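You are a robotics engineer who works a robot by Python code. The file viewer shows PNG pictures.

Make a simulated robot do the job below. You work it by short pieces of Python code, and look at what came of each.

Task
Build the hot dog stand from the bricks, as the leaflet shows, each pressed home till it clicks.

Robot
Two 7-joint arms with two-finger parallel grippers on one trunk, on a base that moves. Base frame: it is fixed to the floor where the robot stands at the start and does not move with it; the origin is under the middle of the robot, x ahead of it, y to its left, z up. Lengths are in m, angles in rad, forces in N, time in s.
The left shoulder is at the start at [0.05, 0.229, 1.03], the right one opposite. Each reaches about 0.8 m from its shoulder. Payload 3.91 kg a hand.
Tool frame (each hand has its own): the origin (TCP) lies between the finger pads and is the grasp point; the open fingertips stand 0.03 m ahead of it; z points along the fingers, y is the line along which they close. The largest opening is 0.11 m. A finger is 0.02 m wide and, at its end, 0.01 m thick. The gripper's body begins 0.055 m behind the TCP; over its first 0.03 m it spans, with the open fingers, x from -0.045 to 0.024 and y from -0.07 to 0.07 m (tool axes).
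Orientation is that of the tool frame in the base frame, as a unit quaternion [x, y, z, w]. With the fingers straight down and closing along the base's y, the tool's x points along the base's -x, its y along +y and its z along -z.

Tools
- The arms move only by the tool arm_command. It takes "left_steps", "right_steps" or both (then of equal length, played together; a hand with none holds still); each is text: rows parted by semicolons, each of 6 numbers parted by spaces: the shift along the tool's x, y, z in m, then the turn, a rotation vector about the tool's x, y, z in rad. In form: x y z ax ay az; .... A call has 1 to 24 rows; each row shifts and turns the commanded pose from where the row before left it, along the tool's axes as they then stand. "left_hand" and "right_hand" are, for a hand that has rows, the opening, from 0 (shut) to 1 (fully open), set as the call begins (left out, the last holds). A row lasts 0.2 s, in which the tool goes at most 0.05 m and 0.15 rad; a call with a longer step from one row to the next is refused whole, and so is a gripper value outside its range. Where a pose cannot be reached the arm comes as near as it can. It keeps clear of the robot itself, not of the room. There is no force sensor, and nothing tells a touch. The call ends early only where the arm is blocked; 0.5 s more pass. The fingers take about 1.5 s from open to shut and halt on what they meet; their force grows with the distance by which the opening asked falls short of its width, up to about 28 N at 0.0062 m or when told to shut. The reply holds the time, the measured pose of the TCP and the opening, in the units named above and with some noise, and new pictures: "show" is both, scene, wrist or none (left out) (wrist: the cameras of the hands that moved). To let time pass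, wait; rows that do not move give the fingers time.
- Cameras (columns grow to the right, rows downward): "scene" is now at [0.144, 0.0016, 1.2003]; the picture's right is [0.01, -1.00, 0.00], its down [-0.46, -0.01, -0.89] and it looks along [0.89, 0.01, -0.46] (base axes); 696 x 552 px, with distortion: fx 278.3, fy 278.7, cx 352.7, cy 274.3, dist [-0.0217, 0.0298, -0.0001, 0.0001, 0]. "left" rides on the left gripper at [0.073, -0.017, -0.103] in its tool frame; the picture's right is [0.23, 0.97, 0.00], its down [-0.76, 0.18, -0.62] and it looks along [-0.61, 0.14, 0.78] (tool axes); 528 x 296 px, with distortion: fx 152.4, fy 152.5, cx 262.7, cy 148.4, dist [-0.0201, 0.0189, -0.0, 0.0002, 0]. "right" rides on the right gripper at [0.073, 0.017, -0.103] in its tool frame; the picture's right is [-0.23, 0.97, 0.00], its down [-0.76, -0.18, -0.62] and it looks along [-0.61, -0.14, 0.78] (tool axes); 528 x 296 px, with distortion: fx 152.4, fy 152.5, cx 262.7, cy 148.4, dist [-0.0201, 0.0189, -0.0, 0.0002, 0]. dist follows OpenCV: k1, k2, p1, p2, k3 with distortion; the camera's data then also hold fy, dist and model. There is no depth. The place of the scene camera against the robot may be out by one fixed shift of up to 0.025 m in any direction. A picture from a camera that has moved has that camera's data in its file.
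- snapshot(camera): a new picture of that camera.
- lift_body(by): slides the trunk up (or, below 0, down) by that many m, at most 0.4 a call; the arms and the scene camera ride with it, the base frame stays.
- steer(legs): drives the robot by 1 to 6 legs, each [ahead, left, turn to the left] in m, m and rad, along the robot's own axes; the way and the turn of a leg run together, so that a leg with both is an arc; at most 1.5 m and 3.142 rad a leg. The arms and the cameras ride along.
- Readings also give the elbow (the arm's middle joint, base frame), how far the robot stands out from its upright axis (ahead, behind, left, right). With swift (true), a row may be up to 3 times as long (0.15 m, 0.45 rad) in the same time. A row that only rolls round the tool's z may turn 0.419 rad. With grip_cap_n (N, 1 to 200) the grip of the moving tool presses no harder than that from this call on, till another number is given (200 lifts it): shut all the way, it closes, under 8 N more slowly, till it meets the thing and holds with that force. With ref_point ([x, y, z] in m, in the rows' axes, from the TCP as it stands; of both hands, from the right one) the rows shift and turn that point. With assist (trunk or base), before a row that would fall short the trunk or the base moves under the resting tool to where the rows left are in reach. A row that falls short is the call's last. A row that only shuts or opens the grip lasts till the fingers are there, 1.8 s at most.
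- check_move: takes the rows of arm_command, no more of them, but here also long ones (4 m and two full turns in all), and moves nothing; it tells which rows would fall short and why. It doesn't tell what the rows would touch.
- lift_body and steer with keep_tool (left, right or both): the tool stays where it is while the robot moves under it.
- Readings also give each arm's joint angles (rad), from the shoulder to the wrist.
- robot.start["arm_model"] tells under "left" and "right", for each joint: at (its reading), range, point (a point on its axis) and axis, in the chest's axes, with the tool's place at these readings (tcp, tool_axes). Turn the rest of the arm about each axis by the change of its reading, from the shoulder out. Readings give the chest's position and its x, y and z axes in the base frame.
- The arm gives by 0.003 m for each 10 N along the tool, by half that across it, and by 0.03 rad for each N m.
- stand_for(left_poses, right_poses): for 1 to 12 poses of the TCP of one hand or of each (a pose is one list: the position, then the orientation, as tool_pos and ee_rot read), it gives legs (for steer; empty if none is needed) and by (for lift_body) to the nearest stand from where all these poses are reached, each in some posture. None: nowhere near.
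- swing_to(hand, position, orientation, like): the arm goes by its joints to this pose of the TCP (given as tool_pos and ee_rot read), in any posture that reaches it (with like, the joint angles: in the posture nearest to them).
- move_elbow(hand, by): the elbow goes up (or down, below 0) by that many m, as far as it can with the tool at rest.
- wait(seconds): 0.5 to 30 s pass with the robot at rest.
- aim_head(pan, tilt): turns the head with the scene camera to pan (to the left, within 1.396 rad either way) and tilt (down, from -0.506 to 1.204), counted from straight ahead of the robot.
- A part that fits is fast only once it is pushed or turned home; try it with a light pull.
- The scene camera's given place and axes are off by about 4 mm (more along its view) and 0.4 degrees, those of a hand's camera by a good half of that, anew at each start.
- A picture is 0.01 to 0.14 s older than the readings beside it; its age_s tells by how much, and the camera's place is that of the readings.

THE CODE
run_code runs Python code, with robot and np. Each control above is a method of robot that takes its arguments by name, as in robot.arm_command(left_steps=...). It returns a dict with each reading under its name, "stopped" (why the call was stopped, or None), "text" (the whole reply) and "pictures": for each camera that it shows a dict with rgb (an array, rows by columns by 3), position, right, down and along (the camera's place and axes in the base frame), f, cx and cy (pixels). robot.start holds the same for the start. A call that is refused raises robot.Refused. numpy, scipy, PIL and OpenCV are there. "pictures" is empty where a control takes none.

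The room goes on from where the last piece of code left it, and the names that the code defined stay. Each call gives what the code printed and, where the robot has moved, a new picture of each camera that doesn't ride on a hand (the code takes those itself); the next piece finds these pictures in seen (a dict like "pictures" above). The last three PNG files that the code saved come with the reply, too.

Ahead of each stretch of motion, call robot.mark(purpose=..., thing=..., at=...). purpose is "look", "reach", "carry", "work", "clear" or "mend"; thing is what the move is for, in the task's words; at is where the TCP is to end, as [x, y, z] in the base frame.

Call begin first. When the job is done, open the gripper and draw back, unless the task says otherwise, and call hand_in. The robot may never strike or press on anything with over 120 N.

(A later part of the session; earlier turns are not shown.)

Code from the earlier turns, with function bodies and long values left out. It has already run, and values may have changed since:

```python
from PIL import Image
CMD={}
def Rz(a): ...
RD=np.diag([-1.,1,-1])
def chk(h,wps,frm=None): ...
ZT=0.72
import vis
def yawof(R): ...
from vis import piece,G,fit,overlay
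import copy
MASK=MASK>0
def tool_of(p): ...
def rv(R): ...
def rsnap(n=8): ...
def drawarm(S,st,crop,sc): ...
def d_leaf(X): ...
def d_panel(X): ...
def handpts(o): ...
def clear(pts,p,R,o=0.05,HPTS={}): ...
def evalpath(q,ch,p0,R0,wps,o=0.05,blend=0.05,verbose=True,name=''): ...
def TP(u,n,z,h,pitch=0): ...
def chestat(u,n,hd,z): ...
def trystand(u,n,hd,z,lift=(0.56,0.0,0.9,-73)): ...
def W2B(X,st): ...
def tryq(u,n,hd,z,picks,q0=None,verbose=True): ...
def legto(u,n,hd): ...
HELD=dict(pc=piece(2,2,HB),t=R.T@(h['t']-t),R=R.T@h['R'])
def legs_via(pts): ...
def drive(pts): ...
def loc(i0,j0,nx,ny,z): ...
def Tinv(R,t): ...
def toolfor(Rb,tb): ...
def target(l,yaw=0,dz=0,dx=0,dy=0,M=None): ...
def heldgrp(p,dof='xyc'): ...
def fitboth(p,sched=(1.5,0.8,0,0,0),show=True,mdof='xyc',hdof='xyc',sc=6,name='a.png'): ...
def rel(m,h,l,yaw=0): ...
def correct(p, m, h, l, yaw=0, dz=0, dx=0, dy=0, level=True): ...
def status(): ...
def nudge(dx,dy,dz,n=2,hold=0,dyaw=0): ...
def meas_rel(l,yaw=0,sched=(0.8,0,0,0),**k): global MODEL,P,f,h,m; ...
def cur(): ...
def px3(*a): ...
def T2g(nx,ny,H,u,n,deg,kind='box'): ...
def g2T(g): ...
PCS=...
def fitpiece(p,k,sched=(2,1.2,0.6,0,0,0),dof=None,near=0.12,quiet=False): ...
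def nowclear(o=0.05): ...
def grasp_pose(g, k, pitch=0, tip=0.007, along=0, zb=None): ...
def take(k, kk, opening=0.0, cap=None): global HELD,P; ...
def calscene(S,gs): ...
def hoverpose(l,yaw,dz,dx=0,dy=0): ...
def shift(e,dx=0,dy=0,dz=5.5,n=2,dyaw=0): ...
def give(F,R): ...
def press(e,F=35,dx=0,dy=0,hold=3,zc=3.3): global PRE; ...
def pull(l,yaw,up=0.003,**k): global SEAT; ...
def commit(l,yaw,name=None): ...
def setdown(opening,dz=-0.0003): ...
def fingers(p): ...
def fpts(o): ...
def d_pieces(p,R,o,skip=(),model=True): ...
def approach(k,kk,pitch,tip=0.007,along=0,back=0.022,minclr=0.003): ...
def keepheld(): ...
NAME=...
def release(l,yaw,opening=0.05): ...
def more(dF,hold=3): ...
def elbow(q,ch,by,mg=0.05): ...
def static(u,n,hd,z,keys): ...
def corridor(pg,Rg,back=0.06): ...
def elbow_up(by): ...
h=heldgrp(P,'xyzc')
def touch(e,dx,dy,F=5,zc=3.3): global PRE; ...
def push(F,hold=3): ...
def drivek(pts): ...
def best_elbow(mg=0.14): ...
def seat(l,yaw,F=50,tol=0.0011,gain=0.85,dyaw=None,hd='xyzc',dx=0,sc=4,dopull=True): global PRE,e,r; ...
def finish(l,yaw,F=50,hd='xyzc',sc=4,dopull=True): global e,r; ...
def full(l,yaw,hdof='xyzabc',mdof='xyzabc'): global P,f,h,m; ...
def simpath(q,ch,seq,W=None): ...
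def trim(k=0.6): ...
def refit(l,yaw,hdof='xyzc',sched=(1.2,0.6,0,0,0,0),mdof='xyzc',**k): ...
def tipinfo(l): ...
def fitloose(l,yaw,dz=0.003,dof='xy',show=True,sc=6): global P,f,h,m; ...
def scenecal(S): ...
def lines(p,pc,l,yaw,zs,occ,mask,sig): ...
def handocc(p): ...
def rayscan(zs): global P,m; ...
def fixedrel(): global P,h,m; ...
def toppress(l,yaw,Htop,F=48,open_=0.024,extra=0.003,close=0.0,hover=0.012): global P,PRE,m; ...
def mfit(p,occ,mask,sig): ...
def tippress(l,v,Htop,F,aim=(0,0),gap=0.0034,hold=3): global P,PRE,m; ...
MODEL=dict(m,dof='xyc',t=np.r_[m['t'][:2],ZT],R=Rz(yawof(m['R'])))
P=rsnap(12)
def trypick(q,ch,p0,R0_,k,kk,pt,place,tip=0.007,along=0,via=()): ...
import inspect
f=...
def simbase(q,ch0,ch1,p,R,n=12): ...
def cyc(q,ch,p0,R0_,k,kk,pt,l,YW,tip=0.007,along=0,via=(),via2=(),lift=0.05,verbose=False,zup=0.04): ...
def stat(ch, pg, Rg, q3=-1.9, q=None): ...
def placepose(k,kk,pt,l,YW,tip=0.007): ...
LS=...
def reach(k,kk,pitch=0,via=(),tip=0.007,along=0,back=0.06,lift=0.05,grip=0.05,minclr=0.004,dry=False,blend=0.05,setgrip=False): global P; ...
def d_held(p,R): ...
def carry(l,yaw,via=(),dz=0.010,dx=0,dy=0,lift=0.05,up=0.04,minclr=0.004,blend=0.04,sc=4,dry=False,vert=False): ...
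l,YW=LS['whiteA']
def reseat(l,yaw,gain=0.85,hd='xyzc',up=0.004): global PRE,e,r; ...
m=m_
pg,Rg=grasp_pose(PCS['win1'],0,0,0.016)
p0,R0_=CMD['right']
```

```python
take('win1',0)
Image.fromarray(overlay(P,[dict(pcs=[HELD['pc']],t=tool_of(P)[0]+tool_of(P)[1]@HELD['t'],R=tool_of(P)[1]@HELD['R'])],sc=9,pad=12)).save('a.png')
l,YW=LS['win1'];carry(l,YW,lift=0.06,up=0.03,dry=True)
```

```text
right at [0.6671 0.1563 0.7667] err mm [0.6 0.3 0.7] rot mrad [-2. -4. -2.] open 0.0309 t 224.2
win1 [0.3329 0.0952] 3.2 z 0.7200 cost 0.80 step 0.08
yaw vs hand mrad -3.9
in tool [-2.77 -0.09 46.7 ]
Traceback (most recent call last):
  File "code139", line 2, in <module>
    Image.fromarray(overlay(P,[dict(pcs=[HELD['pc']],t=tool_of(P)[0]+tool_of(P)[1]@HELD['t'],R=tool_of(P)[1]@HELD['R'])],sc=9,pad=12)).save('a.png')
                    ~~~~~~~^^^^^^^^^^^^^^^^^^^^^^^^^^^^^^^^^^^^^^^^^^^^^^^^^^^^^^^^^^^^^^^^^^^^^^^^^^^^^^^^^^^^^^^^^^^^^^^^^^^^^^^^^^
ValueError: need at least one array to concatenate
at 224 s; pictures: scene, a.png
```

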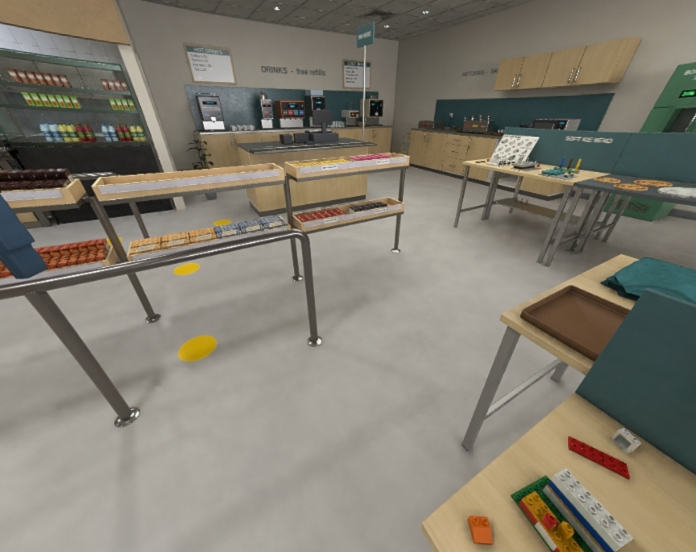

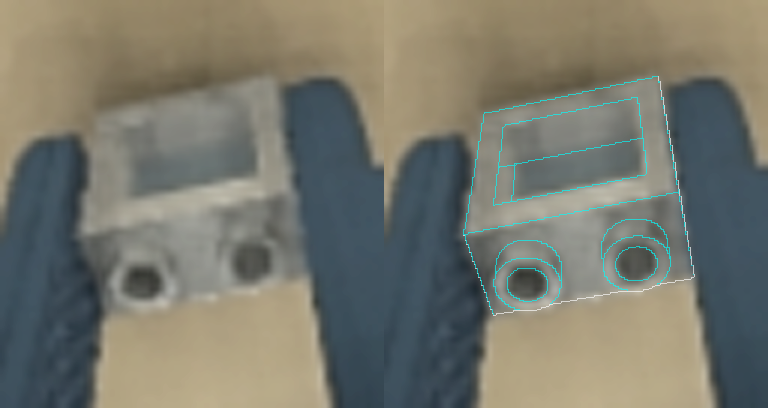

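```python
l,YW=LS['win1'];e,r=carry(l,YW,lift=0.06,up=0.035,sc=5)
```

```text
carry err 0 0 clr(armL,armP,handL,handP) [ 91. 253.  50. 305.] lim j5 0.05 q [ 1.12  1.31 -1.9   2.   -2.07  0.96  0.5 ] dq 0.10
h -98.58518064803572 room at seat {'M:redA': 18.8, 'M:yp2': 12.6, 'M:yround': 13.5, 'M:whiteA': 18.5}
load room on the way {} leaflet 51
right at [0.786  0.312  0.8101] err mm [0.3 2.  1.4] rot mrad [ 7. -3.  1.] open 0.0309 t 226.2
t 226.2 err [0.3 2.  1.4] [ 7. -3.  1.] q [1.096, 1.314, -1.869, 2.002, -2.079, 0.956, 0.499] chest [0.3212, 0.3225, 1.2288]
model [0.83   0.3332 0.7207] yaw -1.9321 | held in tool [-2.87 -0.16 47.08] | cost 0.90 step 0.29
   off target mm [-2.02 -1.63 10.27] rot mrad [ 0.2  7.7 -4. ]
at 226 s; pictures: scene, a.png
```

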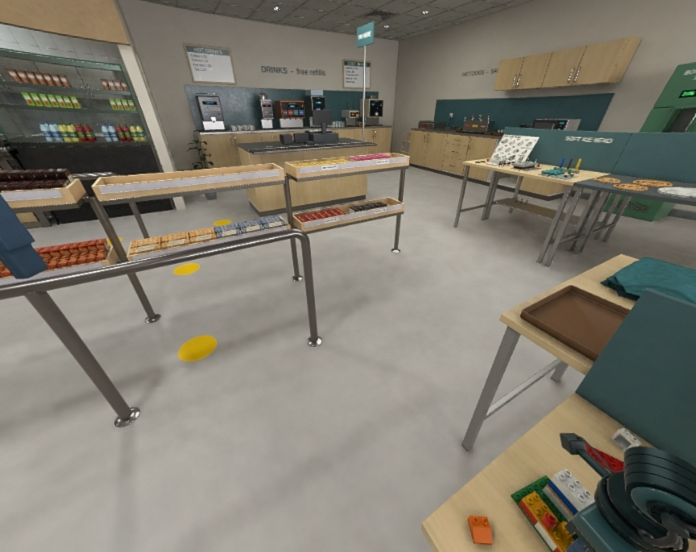

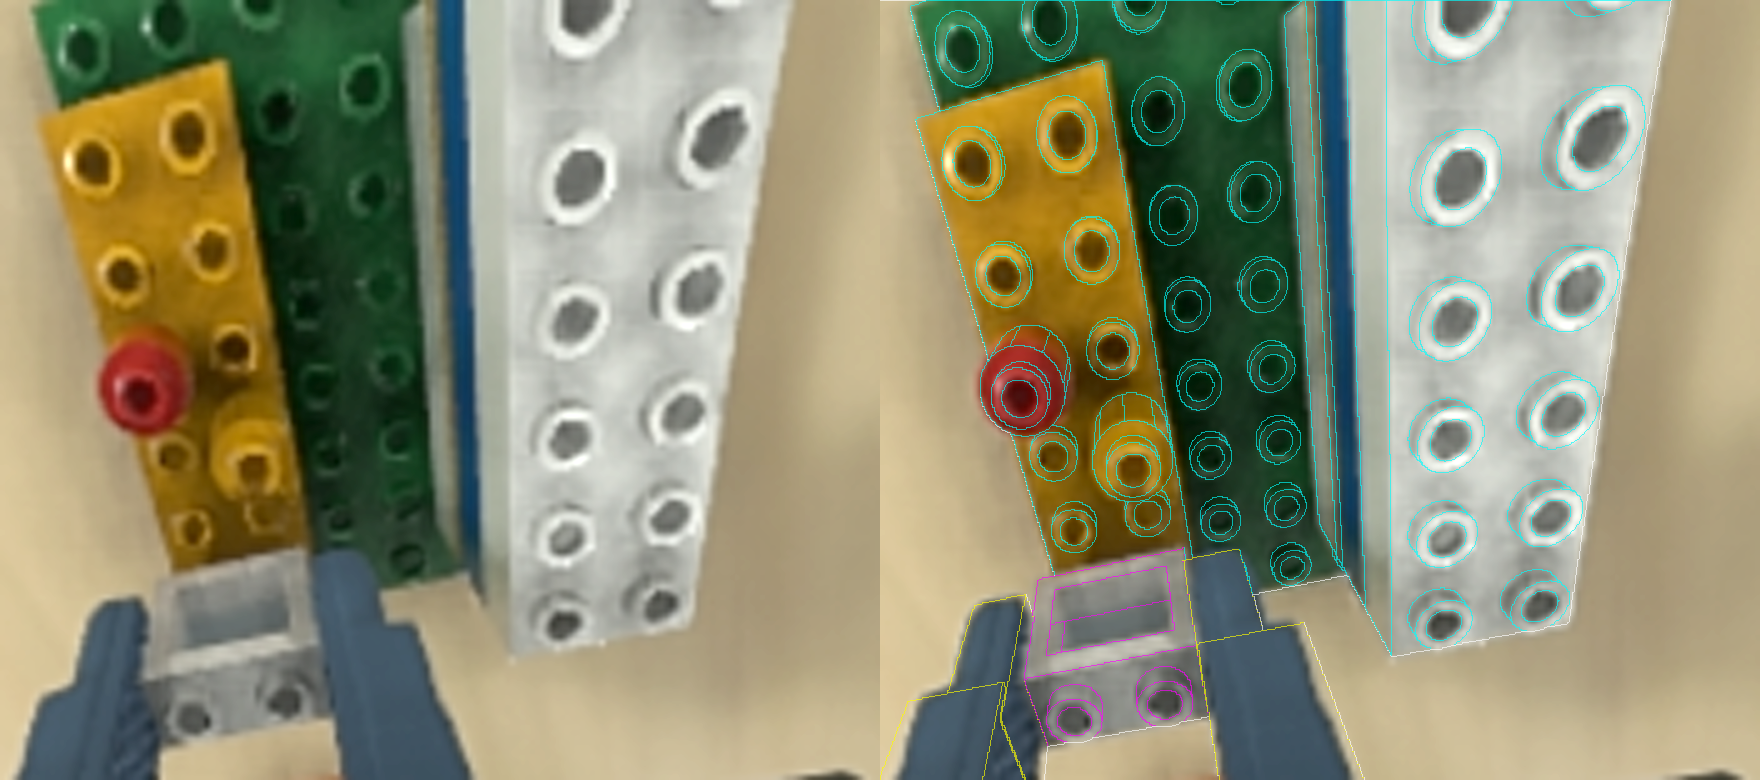

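```python
ok=seat(l,YW,40,dopull=False,sc=5);print(ok);status()
```

```text
right at [0.7854 0.3096 0.8008] err mm [-1.   1.7  0.6] rot mrad [ 7. -3.  1.] open 0.0309 t 227.1
model [0.829  0.3341 0.72  ] yaw -1.9337 | held in tool [-3.63 -0.33 48.18] | cost 0.84 step 0.04
   off target mm [ 1.72 -0.19  0.64] rot mrad [0.2 7.7 4.4]
NOT ALIGNED
False
t 227.1 err [-1.   1.7  0.6] [ 7. -3.  1.] q [1.079, 1.306, -1.876, 1.981, -2.089, 0.934, 0.499] chest [0.3211, 0.3226, 1.2288]
at 227 s; pictures: scene
```

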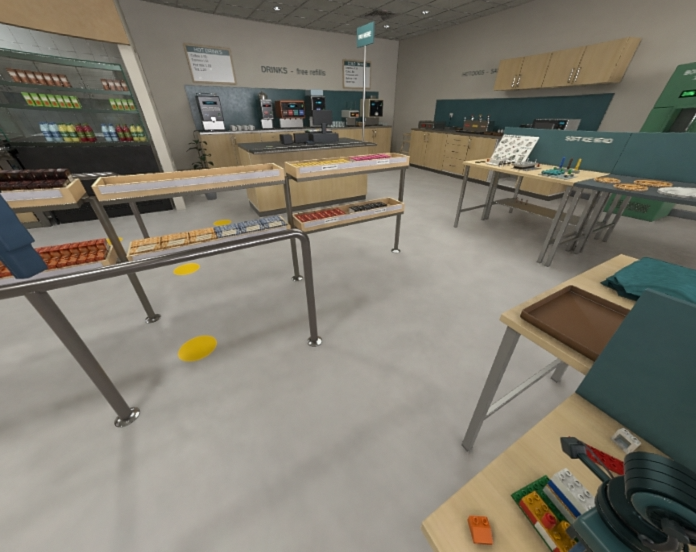

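```python
print(HELD['t'])
for hd in('xy','xyzc','xyc'):
    e,r=refit(l,YW,hdof=hd,show=True,sc=6)
```

```text
[-0.0029 -0.0002  0.0471]
model [0.829  0.3341 0.7199] yaw -1.9338 | held in tool [-2.96 -0.15 47.08] | cost 0.86 step 0.01
   off target mm [ 1.06 -0.01  1.76] rot mrad [0.2 7.7 3.1]
model [0.829  0.3341 0.7199] yaw -1.9338 | held in tool [-3.6  -0.31 48.13] | cost 0.83 step 0.09
   off target mm [ 1.7  -0.16  0.7 ] rot mrad [0.2 7.7 4.1]
model [0.829  0.3341 0.7199] yaw -1.9337 | held in tool [-2.96 -0.14 47.08] | cost 0.85 step 0.01
   off target mm [1.07 0.   1.75] rot mrad [0.2 7.7 6. ]
at 227 s; pictures: none, as the robot has not moved
```

View /tmp/a.png

```text
The path /tmp/a.png does not exist. Please provide a valid path.
```

```python
import os;print(os.getcwd())
P=rsnap(16)
hh=heldgrp(P,'xy');fit(P,[dict(m,dof=''),hh,fingers(P)],MASK,sched=(0.5,0,0,0))
Image.fromarray(overlay(P,[hh],sc=10,pad=16)).save('b.png')
```

```text
/workdir/runs/start0
at 227 s; pictures: b.png
```

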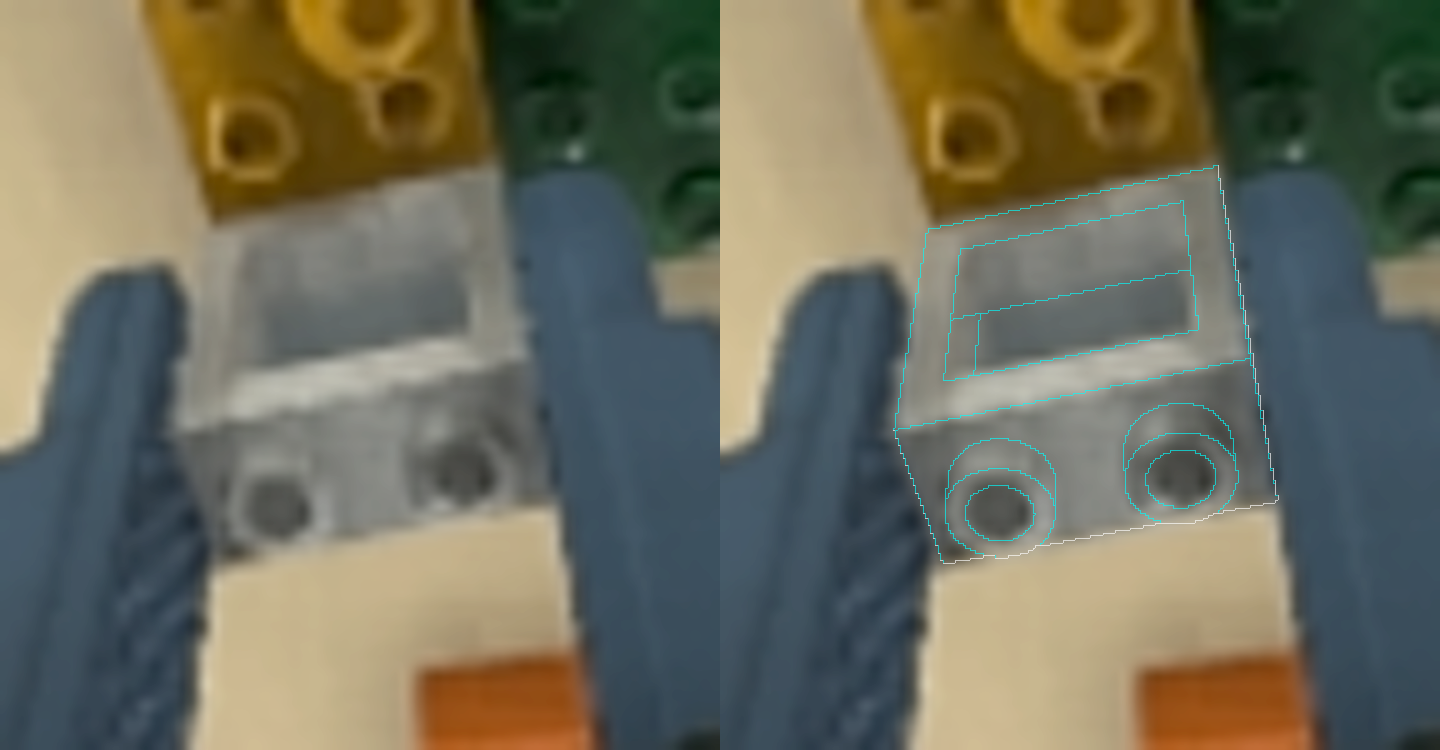

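```python
HELD['t']=np.array([-0.00198,0.0001,0.0455])
e,r=refit(l,YW,hdof='xy')
robot.mark(purpose='work',thing=NAME[HELD['name']],at=hoverpose(l,YW,0)[0].tolist())
push(40);e,r=refit(l,YW,hdof='xy',show=True,sc=5);print('gap along ray',(e[2]+e[0]/0.61)*1e3)
```

```text
model [0.829  0.3341 0.7199] yaw -1.9337 | held in tool [-2.02  0.11 45.5 ] | cost 0.84 step 0.01
   off target mm [0.13 0.24 3.34] rot mrad [0.2 7.7 3.1]
right at [0.7876 0.3085 0.7972] err mm [1.2 0.6 7.5] rot mrad [ 7. -3.  1.] open 0.0309 t 228.3
model [0.8311 0.333  0.7182] yaw -1.9317 | held in tool [-1.96  0.16 45.5 ] | cost 1.08 step 0.66
   off target mm [0.   0.29 1.49] rot mrad [0.2 7.7 1.1]
gap along ray 1.489052705298207
at 228 s; pictures: scene, a.png
```

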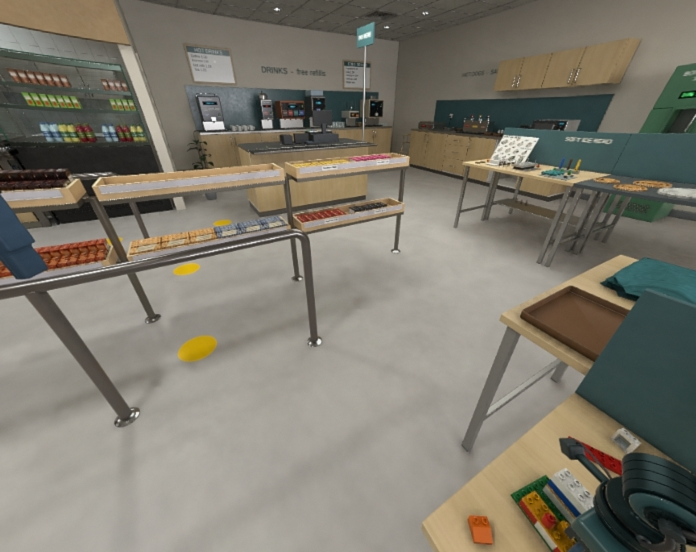

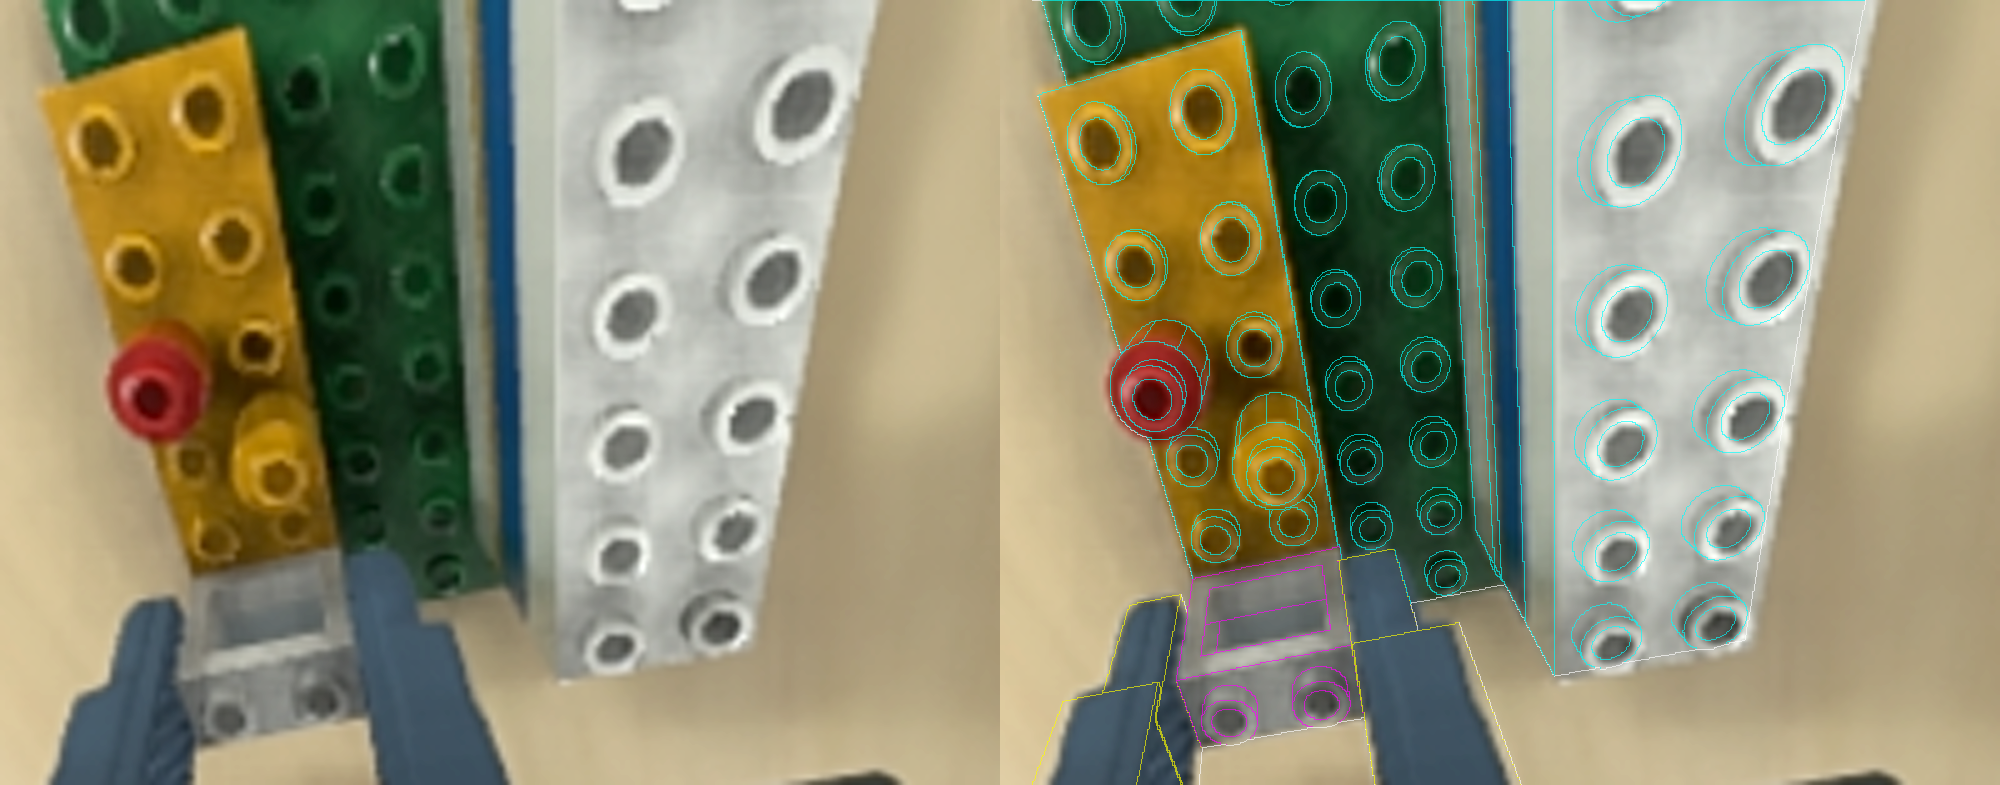

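```python
e,r=refit(l,YW,hdof='xy',show=True,sc=5,sched=(2,1.5,1,0.6,0.3,0,0,0,0,0));print('gap along ray',(e[2]+e[0]/0.61)*1e3)
```

```text
model [0.8313 0.333  0.7199] yaw -1.9327 | held in tool [-1.99  0.15 45.5 ] | cost 0.84 step 0.01
   off target mm [ 0.04  0.19 -0.22] rot mrad [0.2 7.7 2.1]
gap along ray -0.15338674851181616
at 228 s; pictures: none, as the robot has not moved
```

```python
LONG=(2,1.5,1,0.6,0.3,0,0,0,0,0)
def refit(l,yaw,hdof='xyzc',sched=LONG,mdof='xyzc',**k):
    if HELD['pc']['kind']=='round': hdof=hdof.replace('c','')
    return meas_rel(l,yaw,mdof=mdof,hdof=hdof,sched=LONG,**k)
e,r=pull(l,YW,0.0035,hdof='xy',show=True,sc=4);print('gap along ray',(e[2]+e[0]/0.61)*1e3,'model lifted',(m['t'][2]-ZT)*1e3)
```

```text
right at [0.7866 0.3071 0.8001] err mm [ 0.2 -0.8 -0.6] rot mrad [ 7. -3.  2.] open 0.0309 t 229.2
model [0.8304 0.3322 0.7215] yaw -1.9216 | held in tool [-1.96  0.17 45.5 ] | cost 0.89 step 0.01
   off target mm [ 0.28 -0.17  1.05] rot mrad [ 0.3  7.7 -7.4]
gap along ray 1.500887181951909 model lifted 1.541762073256625
at 229 s; pictures: scene, a.png
```

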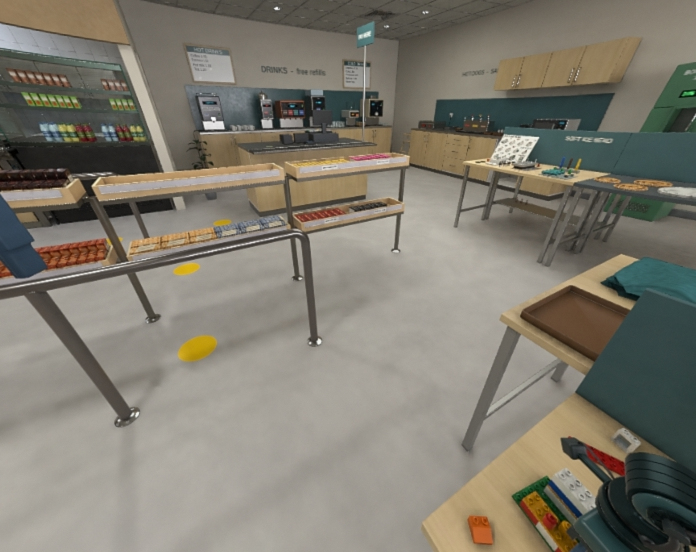

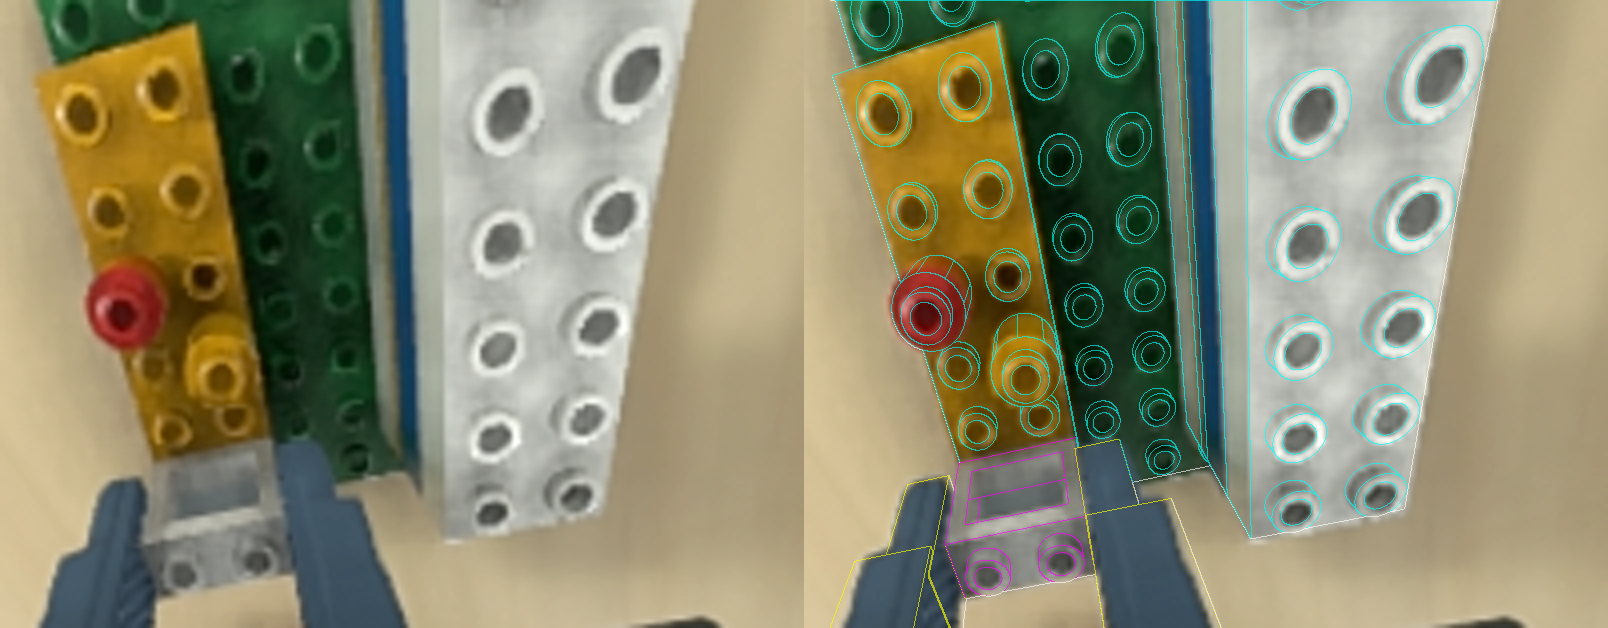

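```python
def tiltfit(l,yaw,hdof='xy'):
    global P,m,h,f
    P=rsnap(16);mm=copy.deepcopy(m);mm['dof']='xyzabc';hh=heldgrp(P,hdof);f=fit(P,[mm,hh,fingers(P)],MASK,sched=(1,0.5,0,0,0,0,0,0,0,0))
    e,r=rel(mm,hh,l,yaw);print('cost %.2f'%f['cost'],'model',mm['t'],'tilt',np.round(rv(Rz(-yawof(mm['R']))@mm['R'])*1e3,1),'gap along ray %.2f'%((e[2]+e[0]/0.61)*1e3),'seat lifted %.1f'%(((mm['R']@l+mm['t'])[2]-ZT-l[2])*1e3))
tiltfit(l,YW)
```

```text
off target mm [-0.    0.28 -0.07] rot mrad [-0.9 32.8  2.4]
cost 0.83 model [0.8299 0.3309 0.7217] tilt [  1.1 -25.1   0. ] gap along ray -0.08 seat lifted 2.7
at 229 s; pictures: none, as the robot has not moved
```

```python
release(l,YW,0.048)
MODEL['t']=np.array([0.8305,0.3330,ZT]);MODEL['R']=Rz(-1.932)
for pt in(5,10): reach('win2',0,pt,tip=0.016,lift=0.065,back=0.055,dry=True)
```

```text
right at [0.7862 0.3087 0.7965] err mm [-0.2  0.8 -0.4] rot mrad [ 8. -5.  2.] open 0.0309 t 229.7
right at [0.7861 0.3091 0.7974] err mm [-0.3  1.2  0.5] rot mrad [1. 3. 1.] open 0.0476 t 230.5
to win2 err 0 0 clr(armL,armP,handL,handP) [118.  27. 188.  20.] lim j4 0.43 q [ 1.14  0.89 -1.68  0.54 -1.39  1.06 -2.22] dq 0.16
down err 13 2 clr(armL,armP,handL,handP) [137.  25. 276.  15.] lim j4 0.20 q [ 1.02  0.72 -1.62  0.23 -1.31  1.01 -2.39] dq 0.24
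h -13.168366736626151 {'win2': 9.3}
room on the way {'M:whiteA': 18.5, 'M:win1': 12.7}
to win2 err 0 0 clr(armL,armP,handL,handP) [118.  50. 188.  31.] lim j4 0.43 q [ 1.17  0.96 -1.74  0.76 -1.53  0.98 -2.01] dq 0.14
down err 0 0 clr(armL,armP,handL,handP) [129.  41. 274.  22.] lim j4 0.17 q [ 1.01  0.68 -1.64  0.2  -1.36  0.94 -2.34] dq 0.20
h -13.168366736626151 {'win2': 9.3}
room on the way {'M:whiteA': 18.8, 'M:win1': 12.9}
at 231 s; pictures: scene
```

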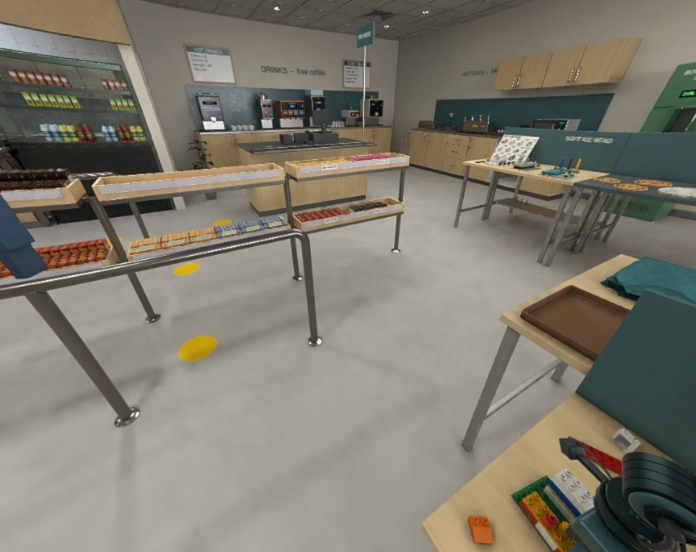

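```python
reach('win2',0,15,tip=0.014,lift=0.065,back=0.055)
Image.fromarray(P['rgb']).resize((1056,592),Image.LANCZOS).save('b.png')
Image.fromarray(overlay(P,[PCS['win2']],sc=10,pad=10)).save('a.png')
```

```text
to win2 err 0 0 clr(armL,armP,handL,handP) [119.  72. 188.  43.] lim j4 0.43 q [ 1.19  1.   -1.8   0.9  -1.68  0.93 -1.83] dq 0.12
down err 0 0 clr(armL,armP,handL,handP) [125.  58. 271.  29.] lim j4 0.47 q [ 1.04  0.81 -1.73  0.51 -1.52  0.84 -2.06] dq 0.14
h -13.168366736626155 {'win2': 9.3}
room on the way {'M:whiteA': 17.9, 'M:win1': 12.6}
right at [1.0783 0.2959 0.8193] err mm [1.5 1.7 0.6] rot mrad [ 4. -4.  4.] open 0.0476 t 233.7
t 233.7 err [1.5 1.7 0.6] [ 4. -4.  4.] q [1.185, 1.0, -1.78, 0.895, -1.684, 0.932, -1.834] chest [0.3203, 0.3222, 1.2282]
clear now (armL,armP,handL,handP) [128.  72. 273.  42.]
win2 [0.1133 0.486 ] 78.0 z 0.7200 cost 0.93 step 2.16
at 234 s; pictures: scene, b.png, a.png
```

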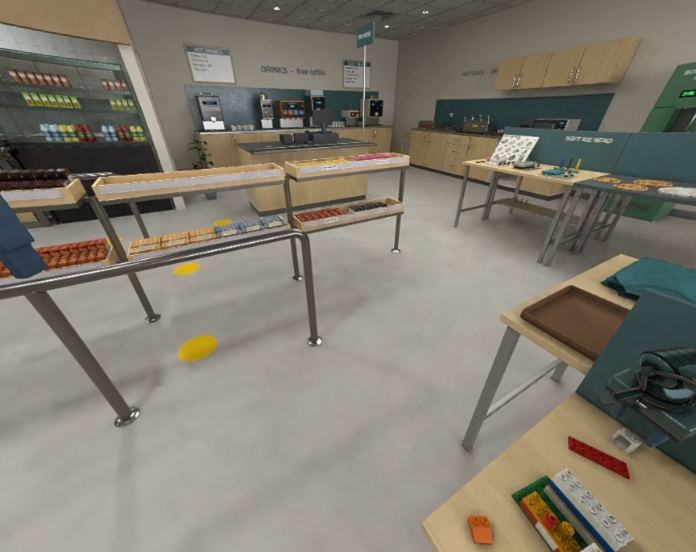

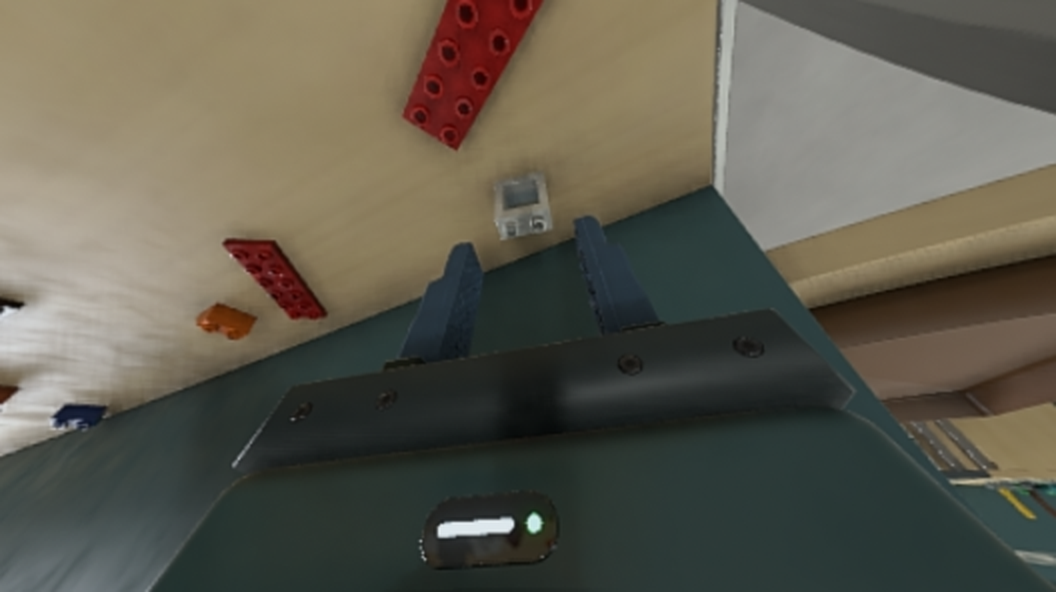

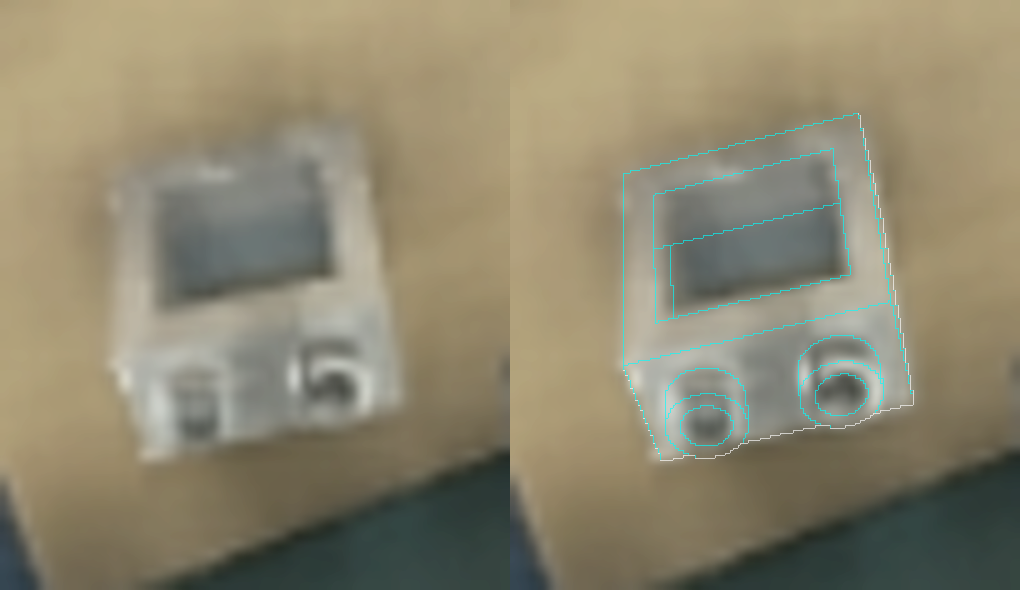

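```python
fitpiece(P,'win2',sched=(1,0.5,0,0,0,0,0,0,0,0));
P=approach('win2',0,15,tip=0.014,along=0.001,back=0.03);status()
fitpiece(P,'win2',sched=(0.5,0,0,0,0,0,0));t_,R_=tool_of(P);print(R_.T@(PCS['win2']['t']-t_)*1e3,(yawof(PCS['win2']['R'])-yawof(R_@RD))*1e3)
Image.fromarray(overlay(P,[PCS['win2']],sc=9,pad=10)).save('b.png')
```

```text
win2 [0.1132 0.4861] 78.1 z 0.7200 cost 0.92 step 0.23
 err 0 0 clr(armL,armP,handL,handP) [124.  58. 271.  29.] lim j4 0.47 q [ 1.03  0.81 -1.72  0.51 -1.53  0.84 -2.08] dq 0.14
finger room {'win2': 8.1}
right at [1.0927 0.291  0.7653] err mm [ 2.3  2.4 -0.3] rot mrad [ 4. -3.  1.] open 0.0476 t 234.9
win2 [0.1125 0.4866] 77.2 z 0.7200 cost 0.96 step 2.36
in tool [ 7.7 -2.5 44.8]
t 234.9 err [ 2.3  2.4 -0.3] [ 4. -3.  1.] q [1.028, 0.799, -1.703, 0.496, -1.536, 0.841, -2.089] chest [0.3204, 0.3224, 1.2282]
win2 [0.1124 0.4867] 77.4 z 0.7200 cost 0.95 step 0.1
[ 7.6386 -2.442  44.8473] -11.416768283580348
at 235 s; pictures: scene, b.png
```

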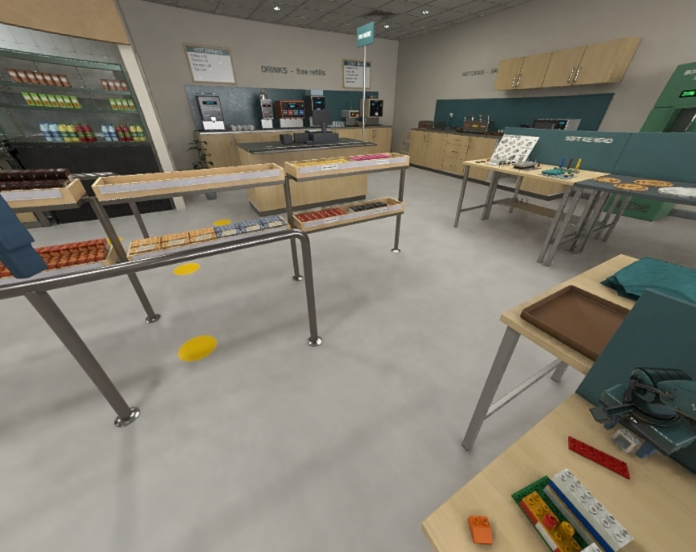

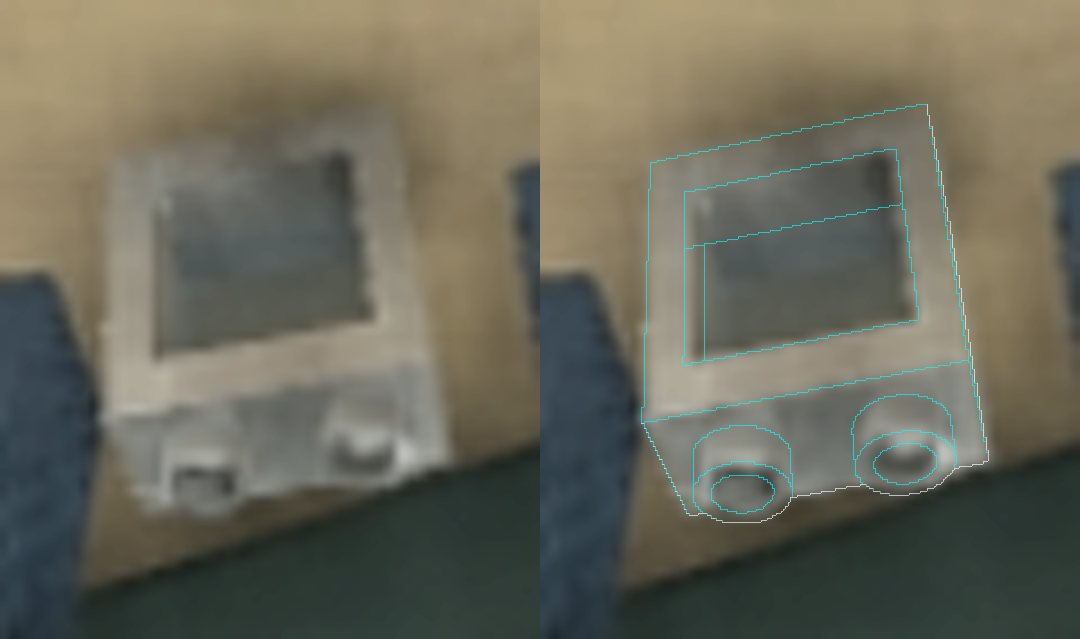

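```python
take('win2',0)
hh=heldgrp(P,'xyz');fit(P,[hh,fingers(P)],MASK,sched=(1,0.5,0,0,0,0,0));t_,R_=tool_of(P);print('free depth',R_.T@(hh['t']-t_)*1e3)
l,YW=LS['win2'];carry(l,YW,lift=0.085,up=0.045,dry=True)
```

```text
right at [1.0905 0.29   0.7655] err mm [ 0.1  1.4 -0.1] rot mrad [ 4. -3.  1.] open 0.0309 t 235.6
win2 [0.1113 0.4841] 80.3 z 0.7200 cost 0.83 step 3.64
yaw vs hand mrad 38.6
in tool [ 8.79 -0.09 44.76]
free depth [ 5.425  -0.7756 50.8317]
carry err 0 0 clr(armL,armP,handL,handP) [124.  60. 260.  32.] lim j4 0.57 q [ 1.16  0.96 -1.79  1.62 -1.77  1.29  0.36] dq 0.15
h -98.61639860402079 room at seat {'M:redB': 16.1, 'M:yp2': 9.9, 'M:rround': 12.1, 'M:whiteA': 18.0}
load room on the way {'M:whiteA': 10.5} leaflet 294
at 236 s; pictures: scene, a.png
```

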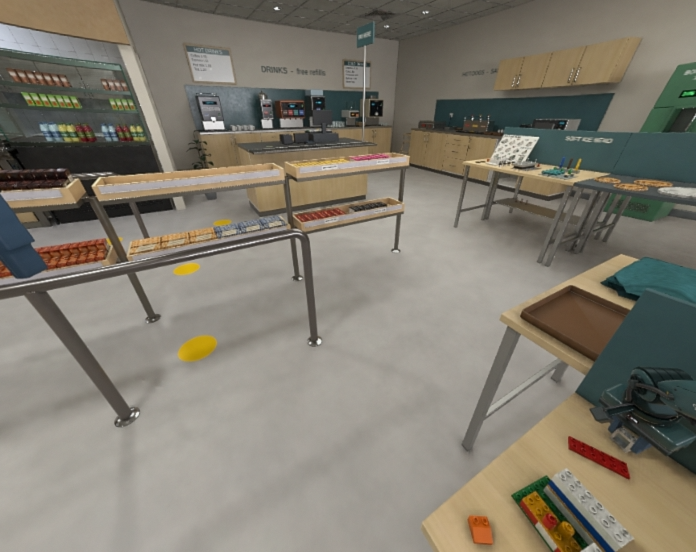

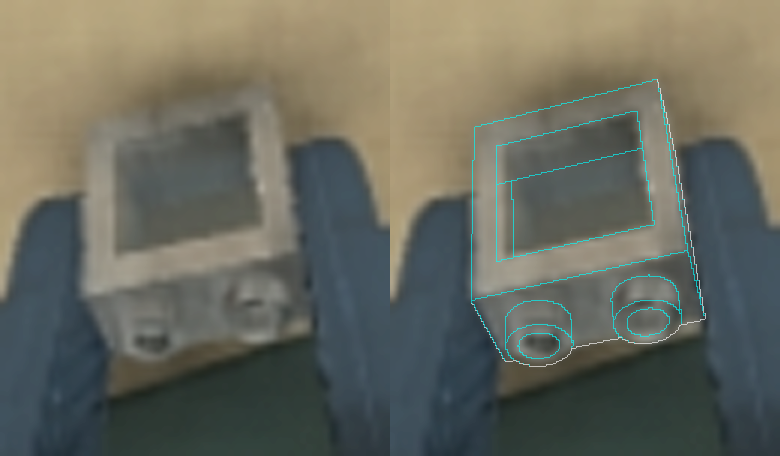

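```python
P=rsnap(24);t_,R_=tool_of(P)
ims=[]
for dof in('xy','xyb','xyzb'):
    hh=heldgrp(P,dof);ff=fit(P,[hh,fingers(P)],MASK,sched=(1,0.5,0,0,0,0,0,0,0,0,0,0));print(dof,np.round(R_.T@(hh['t']-t_)*1e3,2),np.round(rv((R_@HELD['R']).T@hh['R'])*1e3),ff['cost'])
    ims.append(overlay(P,[hh],sc=9,pad=6,gain=1.7))
H_=min(i.shape[0] for i in ims);W_=ims[0].shape[1]//2
Image.fromarray(np.hstack([ims[0][:H_]]+[i[:H_,i.shape[1]//2:] for i in ims[1:]])).save('a.png')
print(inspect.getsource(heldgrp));print(vis.pdims(HELD['pc']))
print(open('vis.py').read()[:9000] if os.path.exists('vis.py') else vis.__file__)
```

```text
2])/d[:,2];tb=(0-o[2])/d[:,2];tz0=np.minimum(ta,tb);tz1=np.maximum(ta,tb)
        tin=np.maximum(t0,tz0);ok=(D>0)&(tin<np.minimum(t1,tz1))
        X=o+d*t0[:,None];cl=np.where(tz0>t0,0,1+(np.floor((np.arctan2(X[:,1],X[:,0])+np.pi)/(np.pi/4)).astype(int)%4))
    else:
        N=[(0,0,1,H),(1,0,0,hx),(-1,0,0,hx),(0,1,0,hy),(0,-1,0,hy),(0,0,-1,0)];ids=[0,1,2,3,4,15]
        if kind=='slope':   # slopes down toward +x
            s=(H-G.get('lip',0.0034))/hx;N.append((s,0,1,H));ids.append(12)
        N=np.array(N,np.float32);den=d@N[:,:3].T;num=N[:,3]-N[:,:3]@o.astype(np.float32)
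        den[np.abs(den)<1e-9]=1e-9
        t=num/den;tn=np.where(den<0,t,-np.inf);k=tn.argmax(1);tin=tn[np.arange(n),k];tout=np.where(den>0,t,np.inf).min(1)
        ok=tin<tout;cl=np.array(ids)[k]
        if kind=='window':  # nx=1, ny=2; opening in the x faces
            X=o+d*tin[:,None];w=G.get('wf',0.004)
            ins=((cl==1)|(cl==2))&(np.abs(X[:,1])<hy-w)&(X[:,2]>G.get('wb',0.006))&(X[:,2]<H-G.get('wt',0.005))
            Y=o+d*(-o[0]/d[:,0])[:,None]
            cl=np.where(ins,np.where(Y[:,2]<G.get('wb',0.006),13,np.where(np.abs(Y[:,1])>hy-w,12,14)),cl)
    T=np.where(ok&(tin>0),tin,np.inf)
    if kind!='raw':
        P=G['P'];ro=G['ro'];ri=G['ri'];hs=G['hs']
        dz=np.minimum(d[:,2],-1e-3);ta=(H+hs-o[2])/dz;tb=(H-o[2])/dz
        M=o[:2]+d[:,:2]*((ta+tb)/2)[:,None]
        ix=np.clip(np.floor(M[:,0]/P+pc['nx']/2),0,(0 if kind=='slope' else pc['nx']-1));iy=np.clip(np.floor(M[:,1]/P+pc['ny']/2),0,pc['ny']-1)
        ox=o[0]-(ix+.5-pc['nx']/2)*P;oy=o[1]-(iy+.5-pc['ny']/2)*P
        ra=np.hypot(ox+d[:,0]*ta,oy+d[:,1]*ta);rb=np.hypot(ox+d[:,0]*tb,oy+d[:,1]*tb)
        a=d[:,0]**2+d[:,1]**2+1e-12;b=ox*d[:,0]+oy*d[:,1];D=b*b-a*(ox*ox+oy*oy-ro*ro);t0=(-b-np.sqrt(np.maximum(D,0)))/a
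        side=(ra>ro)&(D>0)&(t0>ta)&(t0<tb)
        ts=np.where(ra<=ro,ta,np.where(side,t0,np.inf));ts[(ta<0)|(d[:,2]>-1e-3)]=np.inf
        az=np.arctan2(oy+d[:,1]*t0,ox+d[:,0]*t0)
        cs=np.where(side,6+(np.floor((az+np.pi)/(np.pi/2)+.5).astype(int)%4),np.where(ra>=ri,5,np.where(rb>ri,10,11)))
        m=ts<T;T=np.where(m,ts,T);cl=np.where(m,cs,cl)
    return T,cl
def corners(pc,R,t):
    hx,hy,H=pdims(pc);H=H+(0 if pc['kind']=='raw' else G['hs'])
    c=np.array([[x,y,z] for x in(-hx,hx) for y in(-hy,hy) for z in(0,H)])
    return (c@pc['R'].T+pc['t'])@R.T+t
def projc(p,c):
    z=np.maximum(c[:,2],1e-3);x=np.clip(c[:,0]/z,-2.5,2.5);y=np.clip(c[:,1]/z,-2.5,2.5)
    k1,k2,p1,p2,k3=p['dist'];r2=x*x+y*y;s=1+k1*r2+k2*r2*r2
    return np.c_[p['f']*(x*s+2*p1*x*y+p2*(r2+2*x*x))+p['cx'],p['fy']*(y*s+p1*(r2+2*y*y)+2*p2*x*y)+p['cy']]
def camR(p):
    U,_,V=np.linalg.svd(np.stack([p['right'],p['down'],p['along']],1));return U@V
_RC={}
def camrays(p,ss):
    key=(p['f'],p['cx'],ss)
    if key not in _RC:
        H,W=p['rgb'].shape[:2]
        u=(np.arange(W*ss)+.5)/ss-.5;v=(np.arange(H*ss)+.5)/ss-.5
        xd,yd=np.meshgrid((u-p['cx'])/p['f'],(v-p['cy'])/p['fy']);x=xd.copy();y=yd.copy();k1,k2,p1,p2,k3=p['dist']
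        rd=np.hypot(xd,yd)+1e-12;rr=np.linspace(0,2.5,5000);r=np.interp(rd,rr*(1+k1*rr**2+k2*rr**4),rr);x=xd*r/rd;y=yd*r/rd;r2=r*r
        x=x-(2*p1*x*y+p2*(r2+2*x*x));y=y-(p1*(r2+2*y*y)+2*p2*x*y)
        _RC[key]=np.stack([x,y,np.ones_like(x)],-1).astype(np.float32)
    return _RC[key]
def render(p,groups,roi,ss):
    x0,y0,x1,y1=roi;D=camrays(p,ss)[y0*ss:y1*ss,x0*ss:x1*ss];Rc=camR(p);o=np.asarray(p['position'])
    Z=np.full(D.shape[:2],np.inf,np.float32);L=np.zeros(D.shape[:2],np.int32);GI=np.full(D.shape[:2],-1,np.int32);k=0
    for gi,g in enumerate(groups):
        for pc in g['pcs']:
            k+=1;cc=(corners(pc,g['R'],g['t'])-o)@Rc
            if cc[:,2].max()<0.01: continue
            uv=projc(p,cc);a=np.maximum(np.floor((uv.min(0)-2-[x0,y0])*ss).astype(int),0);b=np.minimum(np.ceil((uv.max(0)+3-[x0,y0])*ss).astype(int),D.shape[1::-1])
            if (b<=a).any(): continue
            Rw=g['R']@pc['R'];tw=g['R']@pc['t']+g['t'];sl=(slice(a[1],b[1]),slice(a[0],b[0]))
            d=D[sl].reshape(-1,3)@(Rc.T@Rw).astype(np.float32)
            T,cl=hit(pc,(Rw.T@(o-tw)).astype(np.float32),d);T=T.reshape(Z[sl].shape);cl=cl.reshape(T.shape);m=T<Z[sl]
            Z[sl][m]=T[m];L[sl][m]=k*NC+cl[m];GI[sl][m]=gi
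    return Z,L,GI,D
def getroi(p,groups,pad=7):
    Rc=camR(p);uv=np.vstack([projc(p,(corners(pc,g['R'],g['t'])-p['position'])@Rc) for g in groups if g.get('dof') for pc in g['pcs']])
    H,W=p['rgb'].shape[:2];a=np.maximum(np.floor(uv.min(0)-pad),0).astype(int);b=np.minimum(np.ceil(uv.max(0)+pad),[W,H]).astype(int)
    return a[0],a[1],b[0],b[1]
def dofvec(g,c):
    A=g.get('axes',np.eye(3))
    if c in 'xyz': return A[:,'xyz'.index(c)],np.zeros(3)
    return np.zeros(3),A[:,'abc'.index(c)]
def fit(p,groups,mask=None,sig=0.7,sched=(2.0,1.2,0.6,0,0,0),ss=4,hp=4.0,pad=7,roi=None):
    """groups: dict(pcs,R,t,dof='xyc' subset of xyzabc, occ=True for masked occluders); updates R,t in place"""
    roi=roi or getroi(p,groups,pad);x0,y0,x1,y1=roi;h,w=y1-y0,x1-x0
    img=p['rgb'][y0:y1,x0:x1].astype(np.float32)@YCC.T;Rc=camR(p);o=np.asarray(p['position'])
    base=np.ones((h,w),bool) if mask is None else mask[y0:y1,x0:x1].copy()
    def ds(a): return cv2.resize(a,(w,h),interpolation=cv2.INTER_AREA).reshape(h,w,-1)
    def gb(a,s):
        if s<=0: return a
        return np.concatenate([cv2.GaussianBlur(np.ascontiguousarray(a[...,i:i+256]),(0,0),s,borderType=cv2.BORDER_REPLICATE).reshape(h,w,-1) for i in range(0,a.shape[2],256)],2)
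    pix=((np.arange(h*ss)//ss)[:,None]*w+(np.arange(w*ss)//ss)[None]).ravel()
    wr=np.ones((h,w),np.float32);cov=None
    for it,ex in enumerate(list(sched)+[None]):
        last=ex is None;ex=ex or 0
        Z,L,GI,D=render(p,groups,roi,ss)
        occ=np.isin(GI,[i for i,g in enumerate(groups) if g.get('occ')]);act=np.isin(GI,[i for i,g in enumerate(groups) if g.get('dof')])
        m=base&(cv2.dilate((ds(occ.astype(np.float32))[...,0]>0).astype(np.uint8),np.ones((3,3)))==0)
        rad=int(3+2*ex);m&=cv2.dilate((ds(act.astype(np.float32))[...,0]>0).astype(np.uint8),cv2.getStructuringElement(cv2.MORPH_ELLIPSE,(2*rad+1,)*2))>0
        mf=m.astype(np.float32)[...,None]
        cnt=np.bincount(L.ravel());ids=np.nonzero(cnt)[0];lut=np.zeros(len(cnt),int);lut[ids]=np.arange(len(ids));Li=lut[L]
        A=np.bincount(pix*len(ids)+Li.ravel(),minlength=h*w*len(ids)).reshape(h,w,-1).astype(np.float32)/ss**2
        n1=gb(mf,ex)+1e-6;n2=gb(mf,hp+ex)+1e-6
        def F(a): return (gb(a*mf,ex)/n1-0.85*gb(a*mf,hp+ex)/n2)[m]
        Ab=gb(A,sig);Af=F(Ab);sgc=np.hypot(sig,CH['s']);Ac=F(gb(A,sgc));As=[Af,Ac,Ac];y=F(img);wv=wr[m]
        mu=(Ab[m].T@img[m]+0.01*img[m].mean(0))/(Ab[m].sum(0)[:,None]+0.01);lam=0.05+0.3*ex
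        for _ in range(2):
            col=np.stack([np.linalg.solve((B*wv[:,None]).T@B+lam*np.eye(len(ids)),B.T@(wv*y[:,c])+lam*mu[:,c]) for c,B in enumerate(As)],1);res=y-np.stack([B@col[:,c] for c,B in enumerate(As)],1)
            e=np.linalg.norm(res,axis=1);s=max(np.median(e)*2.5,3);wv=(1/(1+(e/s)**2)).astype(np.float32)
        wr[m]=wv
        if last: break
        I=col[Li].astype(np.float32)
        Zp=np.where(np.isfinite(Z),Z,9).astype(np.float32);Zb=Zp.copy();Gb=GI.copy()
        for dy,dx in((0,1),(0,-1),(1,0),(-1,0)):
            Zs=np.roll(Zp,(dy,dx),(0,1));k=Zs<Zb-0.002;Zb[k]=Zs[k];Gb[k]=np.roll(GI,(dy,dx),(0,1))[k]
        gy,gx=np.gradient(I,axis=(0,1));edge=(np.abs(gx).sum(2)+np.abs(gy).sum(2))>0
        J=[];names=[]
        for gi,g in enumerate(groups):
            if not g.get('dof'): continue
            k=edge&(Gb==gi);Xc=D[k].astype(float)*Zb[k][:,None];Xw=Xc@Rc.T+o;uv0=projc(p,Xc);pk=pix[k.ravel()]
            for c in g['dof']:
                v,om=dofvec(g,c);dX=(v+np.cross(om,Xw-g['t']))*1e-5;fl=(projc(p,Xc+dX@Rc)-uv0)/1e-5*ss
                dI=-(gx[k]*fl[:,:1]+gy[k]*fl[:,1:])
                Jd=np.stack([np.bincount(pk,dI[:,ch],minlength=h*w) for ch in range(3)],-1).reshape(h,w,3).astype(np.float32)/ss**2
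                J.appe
at 236 s; pictures: a.png
```

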